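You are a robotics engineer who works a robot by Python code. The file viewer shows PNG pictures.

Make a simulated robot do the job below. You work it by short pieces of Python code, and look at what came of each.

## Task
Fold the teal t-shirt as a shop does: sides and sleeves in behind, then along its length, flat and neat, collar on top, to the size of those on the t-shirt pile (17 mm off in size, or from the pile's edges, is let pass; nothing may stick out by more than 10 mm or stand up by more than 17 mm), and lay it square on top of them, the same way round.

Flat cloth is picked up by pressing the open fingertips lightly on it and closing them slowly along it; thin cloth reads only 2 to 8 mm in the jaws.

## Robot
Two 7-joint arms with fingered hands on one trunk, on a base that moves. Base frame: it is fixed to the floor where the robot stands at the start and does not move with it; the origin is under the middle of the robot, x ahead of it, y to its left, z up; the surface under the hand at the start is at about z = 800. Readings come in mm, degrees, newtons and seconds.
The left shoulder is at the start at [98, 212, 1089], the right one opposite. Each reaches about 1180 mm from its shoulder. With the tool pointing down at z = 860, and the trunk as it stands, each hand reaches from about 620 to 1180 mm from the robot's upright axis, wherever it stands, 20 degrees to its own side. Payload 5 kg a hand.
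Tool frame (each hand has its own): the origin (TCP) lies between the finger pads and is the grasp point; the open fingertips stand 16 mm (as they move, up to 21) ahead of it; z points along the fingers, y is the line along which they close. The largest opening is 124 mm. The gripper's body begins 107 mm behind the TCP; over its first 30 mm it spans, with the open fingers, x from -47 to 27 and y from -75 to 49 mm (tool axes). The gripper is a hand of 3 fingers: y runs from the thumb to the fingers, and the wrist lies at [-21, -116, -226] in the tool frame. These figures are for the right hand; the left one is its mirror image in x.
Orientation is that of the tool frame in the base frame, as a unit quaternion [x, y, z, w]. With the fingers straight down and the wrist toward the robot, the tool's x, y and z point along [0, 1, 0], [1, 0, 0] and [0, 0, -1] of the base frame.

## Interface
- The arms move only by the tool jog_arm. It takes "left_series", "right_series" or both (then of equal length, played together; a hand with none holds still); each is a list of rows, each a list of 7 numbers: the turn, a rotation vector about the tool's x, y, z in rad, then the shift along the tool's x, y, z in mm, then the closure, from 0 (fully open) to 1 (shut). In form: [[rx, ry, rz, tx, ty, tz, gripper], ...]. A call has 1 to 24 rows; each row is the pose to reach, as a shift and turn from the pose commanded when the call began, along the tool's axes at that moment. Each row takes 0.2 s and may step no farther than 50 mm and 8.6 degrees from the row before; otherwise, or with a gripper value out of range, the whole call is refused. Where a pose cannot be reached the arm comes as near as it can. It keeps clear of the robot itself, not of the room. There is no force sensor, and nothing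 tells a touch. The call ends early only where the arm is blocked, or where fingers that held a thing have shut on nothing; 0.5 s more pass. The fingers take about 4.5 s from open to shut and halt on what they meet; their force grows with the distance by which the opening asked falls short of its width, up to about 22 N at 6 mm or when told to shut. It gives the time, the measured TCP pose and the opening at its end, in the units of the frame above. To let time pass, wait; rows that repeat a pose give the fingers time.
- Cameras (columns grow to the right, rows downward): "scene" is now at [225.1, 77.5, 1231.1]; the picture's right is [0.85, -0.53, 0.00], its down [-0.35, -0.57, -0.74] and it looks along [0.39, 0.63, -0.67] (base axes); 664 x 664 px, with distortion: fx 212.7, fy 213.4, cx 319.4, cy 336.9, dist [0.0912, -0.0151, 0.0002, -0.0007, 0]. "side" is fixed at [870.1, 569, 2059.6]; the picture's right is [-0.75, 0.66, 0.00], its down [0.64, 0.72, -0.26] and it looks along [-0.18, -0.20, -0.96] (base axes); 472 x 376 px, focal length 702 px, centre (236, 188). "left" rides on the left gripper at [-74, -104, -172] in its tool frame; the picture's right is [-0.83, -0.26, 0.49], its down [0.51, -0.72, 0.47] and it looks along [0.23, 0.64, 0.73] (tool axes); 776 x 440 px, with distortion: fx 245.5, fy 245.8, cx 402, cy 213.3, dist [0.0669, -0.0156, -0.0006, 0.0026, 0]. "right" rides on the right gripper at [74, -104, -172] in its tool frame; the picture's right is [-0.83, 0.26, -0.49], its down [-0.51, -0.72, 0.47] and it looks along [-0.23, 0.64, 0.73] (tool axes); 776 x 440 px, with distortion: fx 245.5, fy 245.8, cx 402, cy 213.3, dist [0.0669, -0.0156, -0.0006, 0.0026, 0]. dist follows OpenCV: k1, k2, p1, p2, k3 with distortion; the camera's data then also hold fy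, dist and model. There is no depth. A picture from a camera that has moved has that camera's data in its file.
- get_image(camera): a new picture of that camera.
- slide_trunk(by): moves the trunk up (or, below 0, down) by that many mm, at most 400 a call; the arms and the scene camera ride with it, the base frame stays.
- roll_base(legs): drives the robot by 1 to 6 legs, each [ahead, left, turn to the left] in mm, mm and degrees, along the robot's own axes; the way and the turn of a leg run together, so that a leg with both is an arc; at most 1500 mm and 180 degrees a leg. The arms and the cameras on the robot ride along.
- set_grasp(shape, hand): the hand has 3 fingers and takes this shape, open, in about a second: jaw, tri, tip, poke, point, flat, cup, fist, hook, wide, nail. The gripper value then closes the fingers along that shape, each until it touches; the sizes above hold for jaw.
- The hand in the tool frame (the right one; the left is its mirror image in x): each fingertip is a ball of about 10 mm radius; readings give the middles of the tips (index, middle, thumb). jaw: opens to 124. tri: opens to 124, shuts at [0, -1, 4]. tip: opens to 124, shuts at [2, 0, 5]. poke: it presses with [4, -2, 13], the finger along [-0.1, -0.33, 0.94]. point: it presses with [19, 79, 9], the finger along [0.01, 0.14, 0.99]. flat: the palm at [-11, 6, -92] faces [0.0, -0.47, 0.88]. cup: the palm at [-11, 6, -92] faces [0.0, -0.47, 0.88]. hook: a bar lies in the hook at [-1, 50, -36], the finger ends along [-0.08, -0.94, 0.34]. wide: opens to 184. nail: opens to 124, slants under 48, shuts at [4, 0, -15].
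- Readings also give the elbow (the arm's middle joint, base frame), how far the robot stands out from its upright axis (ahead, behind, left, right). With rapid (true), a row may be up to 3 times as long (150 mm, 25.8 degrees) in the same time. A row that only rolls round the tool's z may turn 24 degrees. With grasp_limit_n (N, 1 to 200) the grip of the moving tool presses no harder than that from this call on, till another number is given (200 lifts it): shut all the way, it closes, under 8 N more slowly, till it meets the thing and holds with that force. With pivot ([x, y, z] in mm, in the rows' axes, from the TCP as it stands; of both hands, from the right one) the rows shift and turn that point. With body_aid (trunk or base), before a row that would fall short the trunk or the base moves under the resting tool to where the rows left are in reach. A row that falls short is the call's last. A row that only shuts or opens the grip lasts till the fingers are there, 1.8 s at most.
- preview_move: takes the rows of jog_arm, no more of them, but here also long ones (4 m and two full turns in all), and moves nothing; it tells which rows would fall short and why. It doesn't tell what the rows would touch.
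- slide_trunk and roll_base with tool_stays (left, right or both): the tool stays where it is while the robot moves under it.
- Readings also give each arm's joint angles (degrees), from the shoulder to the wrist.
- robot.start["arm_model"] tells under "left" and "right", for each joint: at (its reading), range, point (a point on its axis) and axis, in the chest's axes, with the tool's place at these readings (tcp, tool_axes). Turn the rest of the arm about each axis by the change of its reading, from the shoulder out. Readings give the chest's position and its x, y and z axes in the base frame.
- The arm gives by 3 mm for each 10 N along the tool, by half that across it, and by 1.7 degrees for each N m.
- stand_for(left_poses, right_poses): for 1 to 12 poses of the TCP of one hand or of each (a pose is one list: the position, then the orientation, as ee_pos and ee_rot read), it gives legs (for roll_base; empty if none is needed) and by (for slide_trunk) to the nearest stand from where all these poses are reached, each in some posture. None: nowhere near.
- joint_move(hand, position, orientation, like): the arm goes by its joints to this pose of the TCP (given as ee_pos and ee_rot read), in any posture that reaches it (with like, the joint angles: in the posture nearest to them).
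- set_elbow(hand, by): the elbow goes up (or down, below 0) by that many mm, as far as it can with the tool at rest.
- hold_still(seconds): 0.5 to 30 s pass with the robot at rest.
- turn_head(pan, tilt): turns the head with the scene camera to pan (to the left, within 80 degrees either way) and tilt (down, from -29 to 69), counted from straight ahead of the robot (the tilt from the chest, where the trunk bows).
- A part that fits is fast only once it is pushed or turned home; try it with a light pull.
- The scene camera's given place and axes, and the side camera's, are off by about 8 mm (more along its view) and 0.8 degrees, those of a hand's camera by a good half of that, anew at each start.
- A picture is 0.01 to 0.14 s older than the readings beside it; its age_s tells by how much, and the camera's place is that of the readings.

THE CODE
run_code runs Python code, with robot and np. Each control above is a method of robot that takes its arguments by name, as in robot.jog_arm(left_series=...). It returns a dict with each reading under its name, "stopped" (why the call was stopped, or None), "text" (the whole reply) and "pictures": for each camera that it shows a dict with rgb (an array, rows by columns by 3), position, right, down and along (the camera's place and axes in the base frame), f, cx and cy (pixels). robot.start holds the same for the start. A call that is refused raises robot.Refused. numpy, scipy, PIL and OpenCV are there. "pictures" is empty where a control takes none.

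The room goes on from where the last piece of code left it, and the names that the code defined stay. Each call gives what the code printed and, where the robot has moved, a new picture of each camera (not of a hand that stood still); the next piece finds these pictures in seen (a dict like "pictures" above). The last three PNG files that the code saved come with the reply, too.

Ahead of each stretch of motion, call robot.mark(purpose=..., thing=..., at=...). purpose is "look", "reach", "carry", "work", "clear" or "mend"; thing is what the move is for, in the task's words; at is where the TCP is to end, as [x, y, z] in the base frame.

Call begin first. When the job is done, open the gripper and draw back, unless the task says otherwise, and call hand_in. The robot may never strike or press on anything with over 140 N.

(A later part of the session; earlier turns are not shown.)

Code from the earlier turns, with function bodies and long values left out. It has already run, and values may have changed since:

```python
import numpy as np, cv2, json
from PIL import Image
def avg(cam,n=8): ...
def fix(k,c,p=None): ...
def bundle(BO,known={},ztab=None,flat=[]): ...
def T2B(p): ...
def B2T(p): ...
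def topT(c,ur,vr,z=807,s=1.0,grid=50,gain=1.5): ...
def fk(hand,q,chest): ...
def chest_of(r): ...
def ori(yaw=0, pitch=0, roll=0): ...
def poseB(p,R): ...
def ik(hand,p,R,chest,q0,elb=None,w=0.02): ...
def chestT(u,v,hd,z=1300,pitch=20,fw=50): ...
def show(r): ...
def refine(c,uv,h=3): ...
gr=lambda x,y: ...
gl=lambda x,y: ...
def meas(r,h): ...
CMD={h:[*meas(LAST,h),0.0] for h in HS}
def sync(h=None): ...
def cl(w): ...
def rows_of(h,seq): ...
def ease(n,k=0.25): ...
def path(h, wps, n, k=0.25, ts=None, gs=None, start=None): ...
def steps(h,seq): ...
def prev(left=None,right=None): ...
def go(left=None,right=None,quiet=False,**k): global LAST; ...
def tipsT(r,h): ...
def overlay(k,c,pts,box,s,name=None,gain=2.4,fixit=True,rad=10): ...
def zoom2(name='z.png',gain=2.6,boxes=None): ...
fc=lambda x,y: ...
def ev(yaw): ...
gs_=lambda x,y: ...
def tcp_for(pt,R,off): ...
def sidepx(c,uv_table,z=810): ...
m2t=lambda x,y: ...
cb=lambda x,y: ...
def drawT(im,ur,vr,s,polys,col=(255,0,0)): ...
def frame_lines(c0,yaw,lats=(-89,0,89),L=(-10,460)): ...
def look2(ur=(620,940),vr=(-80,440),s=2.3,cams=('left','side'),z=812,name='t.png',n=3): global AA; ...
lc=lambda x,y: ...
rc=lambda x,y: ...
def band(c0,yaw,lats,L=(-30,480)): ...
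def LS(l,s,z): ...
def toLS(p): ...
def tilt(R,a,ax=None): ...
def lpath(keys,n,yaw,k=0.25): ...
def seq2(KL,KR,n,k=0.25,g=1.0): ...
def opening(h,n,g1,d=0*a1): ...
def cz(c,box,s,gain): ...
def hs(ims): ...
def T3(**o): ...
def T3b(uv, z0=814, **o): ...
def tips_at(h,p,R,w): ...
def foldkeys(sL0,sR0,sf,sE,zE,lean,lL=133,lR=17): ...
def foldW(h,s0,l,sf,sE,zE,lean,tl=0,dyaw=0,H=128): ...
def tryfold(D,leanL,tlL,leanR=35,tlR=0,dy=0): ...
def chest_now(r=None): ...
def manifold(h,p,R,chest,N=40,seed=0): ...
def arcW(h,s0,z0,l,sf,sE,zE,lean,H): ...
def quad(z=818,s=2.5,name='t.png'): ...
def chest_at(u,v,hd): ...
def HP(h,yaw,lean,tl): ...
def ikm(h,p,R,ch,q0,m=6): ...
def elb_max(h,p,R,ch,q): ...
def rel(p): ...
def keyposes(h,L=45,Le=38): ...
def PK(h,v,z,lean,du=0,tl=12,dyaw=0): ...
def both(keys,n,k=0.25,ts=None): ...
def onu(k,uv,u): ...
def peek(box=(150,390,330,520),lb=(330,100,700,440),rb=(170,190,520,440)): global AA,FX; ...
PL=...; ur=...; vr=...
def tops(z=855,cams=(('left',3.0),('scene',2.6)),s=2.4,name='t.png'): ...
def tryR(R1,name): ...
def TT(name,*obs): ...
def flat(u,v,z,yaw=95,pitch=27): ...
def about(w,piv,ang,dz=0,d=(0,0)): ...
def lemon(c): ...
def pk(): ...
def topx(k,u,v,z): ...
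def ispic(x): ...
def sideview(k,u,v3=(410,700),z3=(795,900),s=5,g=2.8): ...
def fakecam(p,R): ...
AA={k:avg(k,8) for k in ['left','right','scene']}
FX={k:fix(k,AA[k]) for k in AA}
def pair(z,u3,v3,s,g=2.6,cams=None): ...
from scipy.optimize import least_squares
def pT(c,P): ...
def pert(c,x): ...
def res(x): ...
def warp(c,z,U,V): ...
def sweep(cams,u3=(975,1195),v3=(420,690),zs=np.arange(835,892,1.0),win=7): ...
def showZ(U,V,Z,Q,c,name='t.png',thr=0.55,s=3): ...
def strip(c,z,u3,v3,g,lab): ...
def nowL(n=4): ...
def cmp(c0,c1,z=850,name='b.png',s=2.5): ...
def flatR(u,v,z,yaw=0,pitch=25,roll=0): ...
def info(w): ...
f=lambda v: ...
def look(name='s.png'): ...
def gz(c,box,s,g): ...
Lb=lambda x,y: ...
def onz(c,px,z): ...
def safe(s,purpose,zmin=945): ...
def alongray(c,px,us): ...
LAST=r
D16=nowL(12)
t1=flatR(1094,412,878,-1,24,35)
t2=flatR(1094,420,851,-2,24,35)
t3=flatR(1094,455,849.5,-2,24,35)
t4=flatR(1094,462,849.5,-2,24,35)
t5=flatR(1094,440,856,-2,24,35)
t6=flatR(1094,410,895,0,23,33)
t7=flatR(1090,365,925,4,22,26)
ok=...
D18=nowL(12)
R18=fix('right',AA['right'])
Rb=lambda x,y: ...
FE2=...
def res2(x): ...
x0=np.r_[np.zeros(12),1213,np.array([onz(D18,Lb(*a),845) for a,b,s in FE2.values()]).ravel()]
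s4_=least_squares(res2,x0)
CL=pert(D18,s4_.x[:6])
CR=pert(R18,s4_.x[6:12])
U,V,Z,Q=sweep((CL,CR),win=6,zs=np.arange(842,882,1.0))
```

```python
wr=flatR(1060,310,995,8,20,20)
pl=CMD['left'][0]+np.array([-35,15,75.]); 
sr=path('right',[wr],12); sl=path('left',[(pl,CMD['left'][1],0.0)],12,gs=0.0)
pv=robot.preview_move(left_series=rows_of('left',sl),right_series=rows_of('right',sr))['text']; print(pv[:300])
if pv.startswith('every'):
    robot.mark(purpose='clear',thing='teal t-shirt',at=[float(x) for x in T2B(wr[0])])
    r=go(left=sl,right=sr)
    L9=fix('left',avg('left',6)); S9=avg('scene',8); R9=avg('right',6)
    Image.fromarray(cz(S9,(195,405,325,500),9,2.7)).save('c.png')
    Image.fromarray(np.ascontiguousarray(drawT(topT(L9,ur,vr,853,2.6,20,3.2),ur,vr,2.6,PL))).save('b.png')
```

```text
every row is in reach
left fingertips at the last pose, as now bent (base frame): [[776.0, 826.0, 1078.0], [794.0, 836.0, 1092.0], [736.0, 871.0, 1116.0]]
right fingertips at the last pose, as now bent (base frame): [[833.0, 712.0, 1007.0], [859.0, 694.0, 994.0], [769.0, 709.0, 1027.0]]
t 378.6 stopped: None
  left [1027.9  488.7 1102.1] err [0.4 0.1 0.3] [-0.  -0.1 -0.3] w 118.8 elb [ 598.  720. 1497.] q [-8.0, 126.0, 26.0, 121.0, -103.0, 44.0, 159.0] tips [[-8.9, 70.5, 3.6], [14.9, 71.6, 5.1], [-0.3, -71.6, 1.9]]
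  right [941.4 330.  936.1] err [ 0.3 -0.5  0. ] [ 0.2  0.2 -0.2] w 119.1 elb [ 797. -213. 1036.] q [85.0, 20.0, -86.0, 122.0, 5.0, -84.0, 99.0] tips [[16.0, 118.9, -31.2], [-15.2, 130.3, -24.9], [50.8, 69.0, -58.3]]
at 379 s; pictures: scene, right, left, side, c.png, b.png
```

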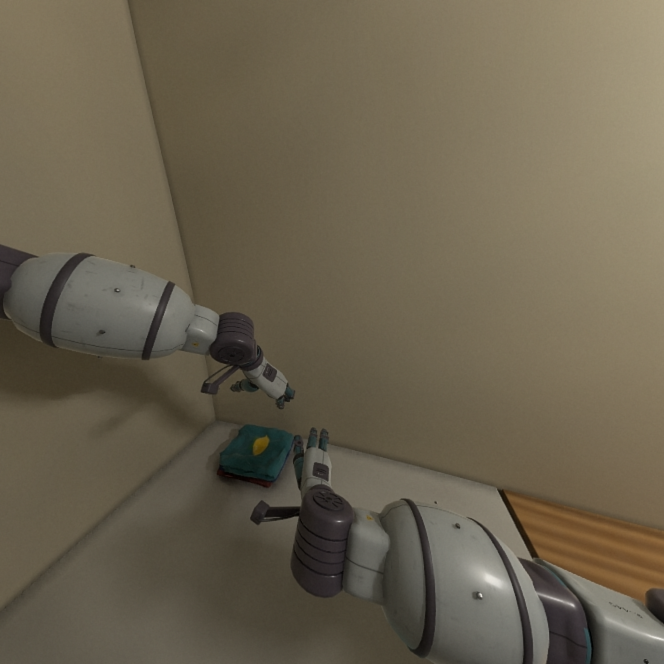

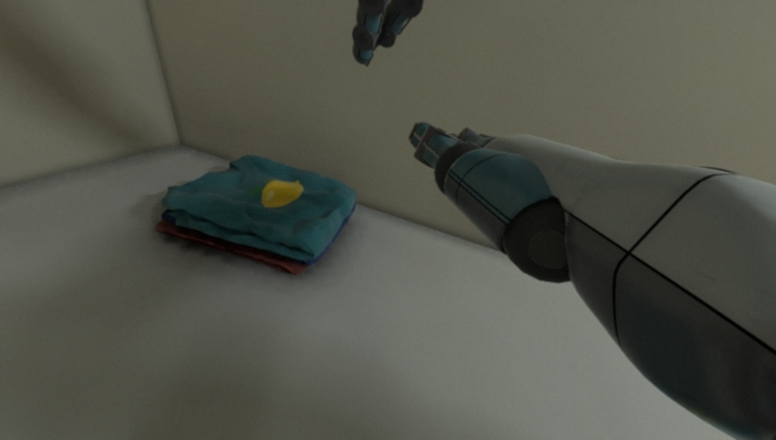

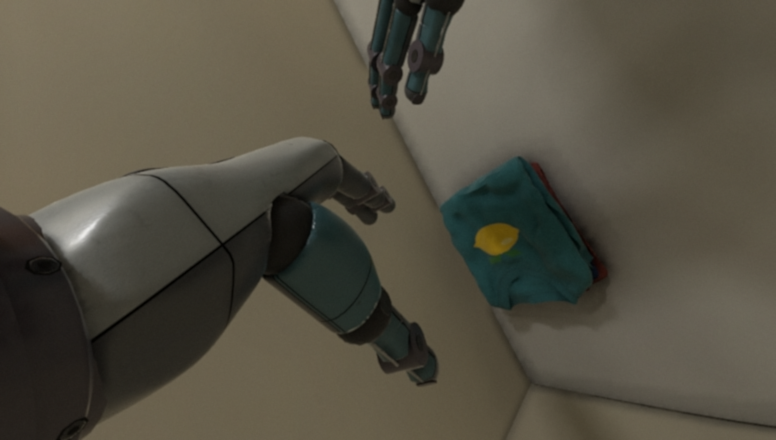

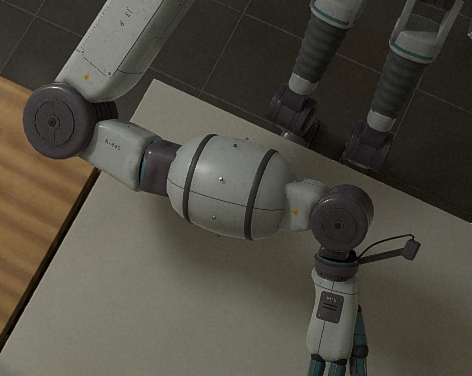

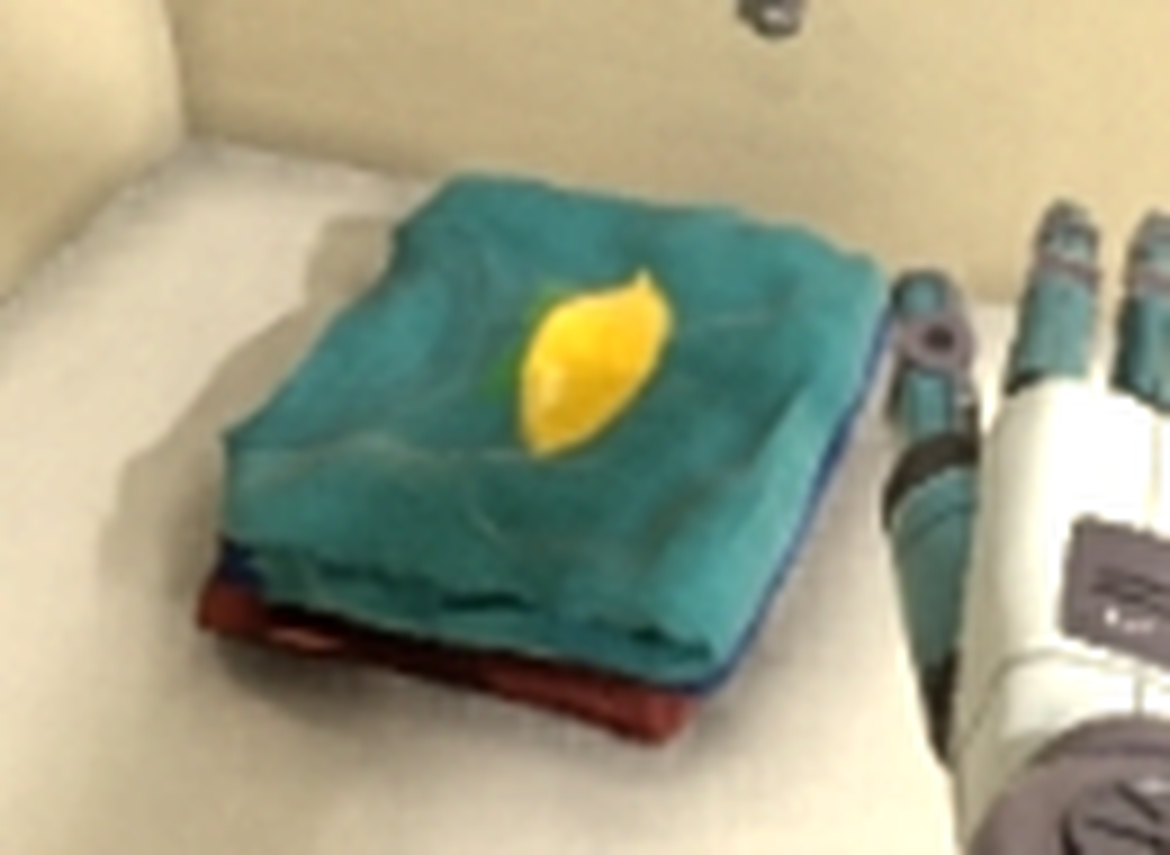

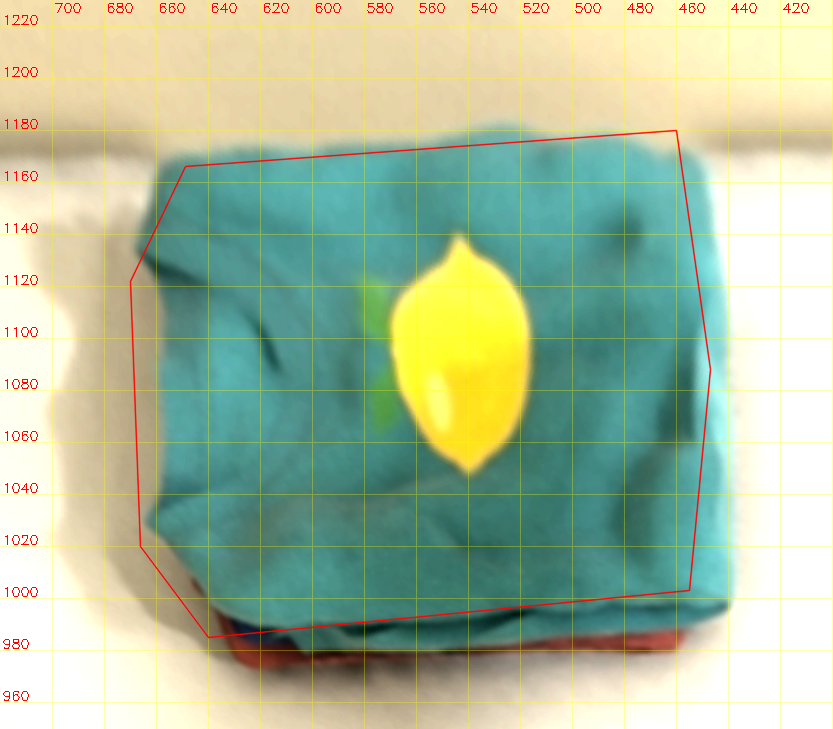

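Request:
hand_in()

```text
Handed in.
```

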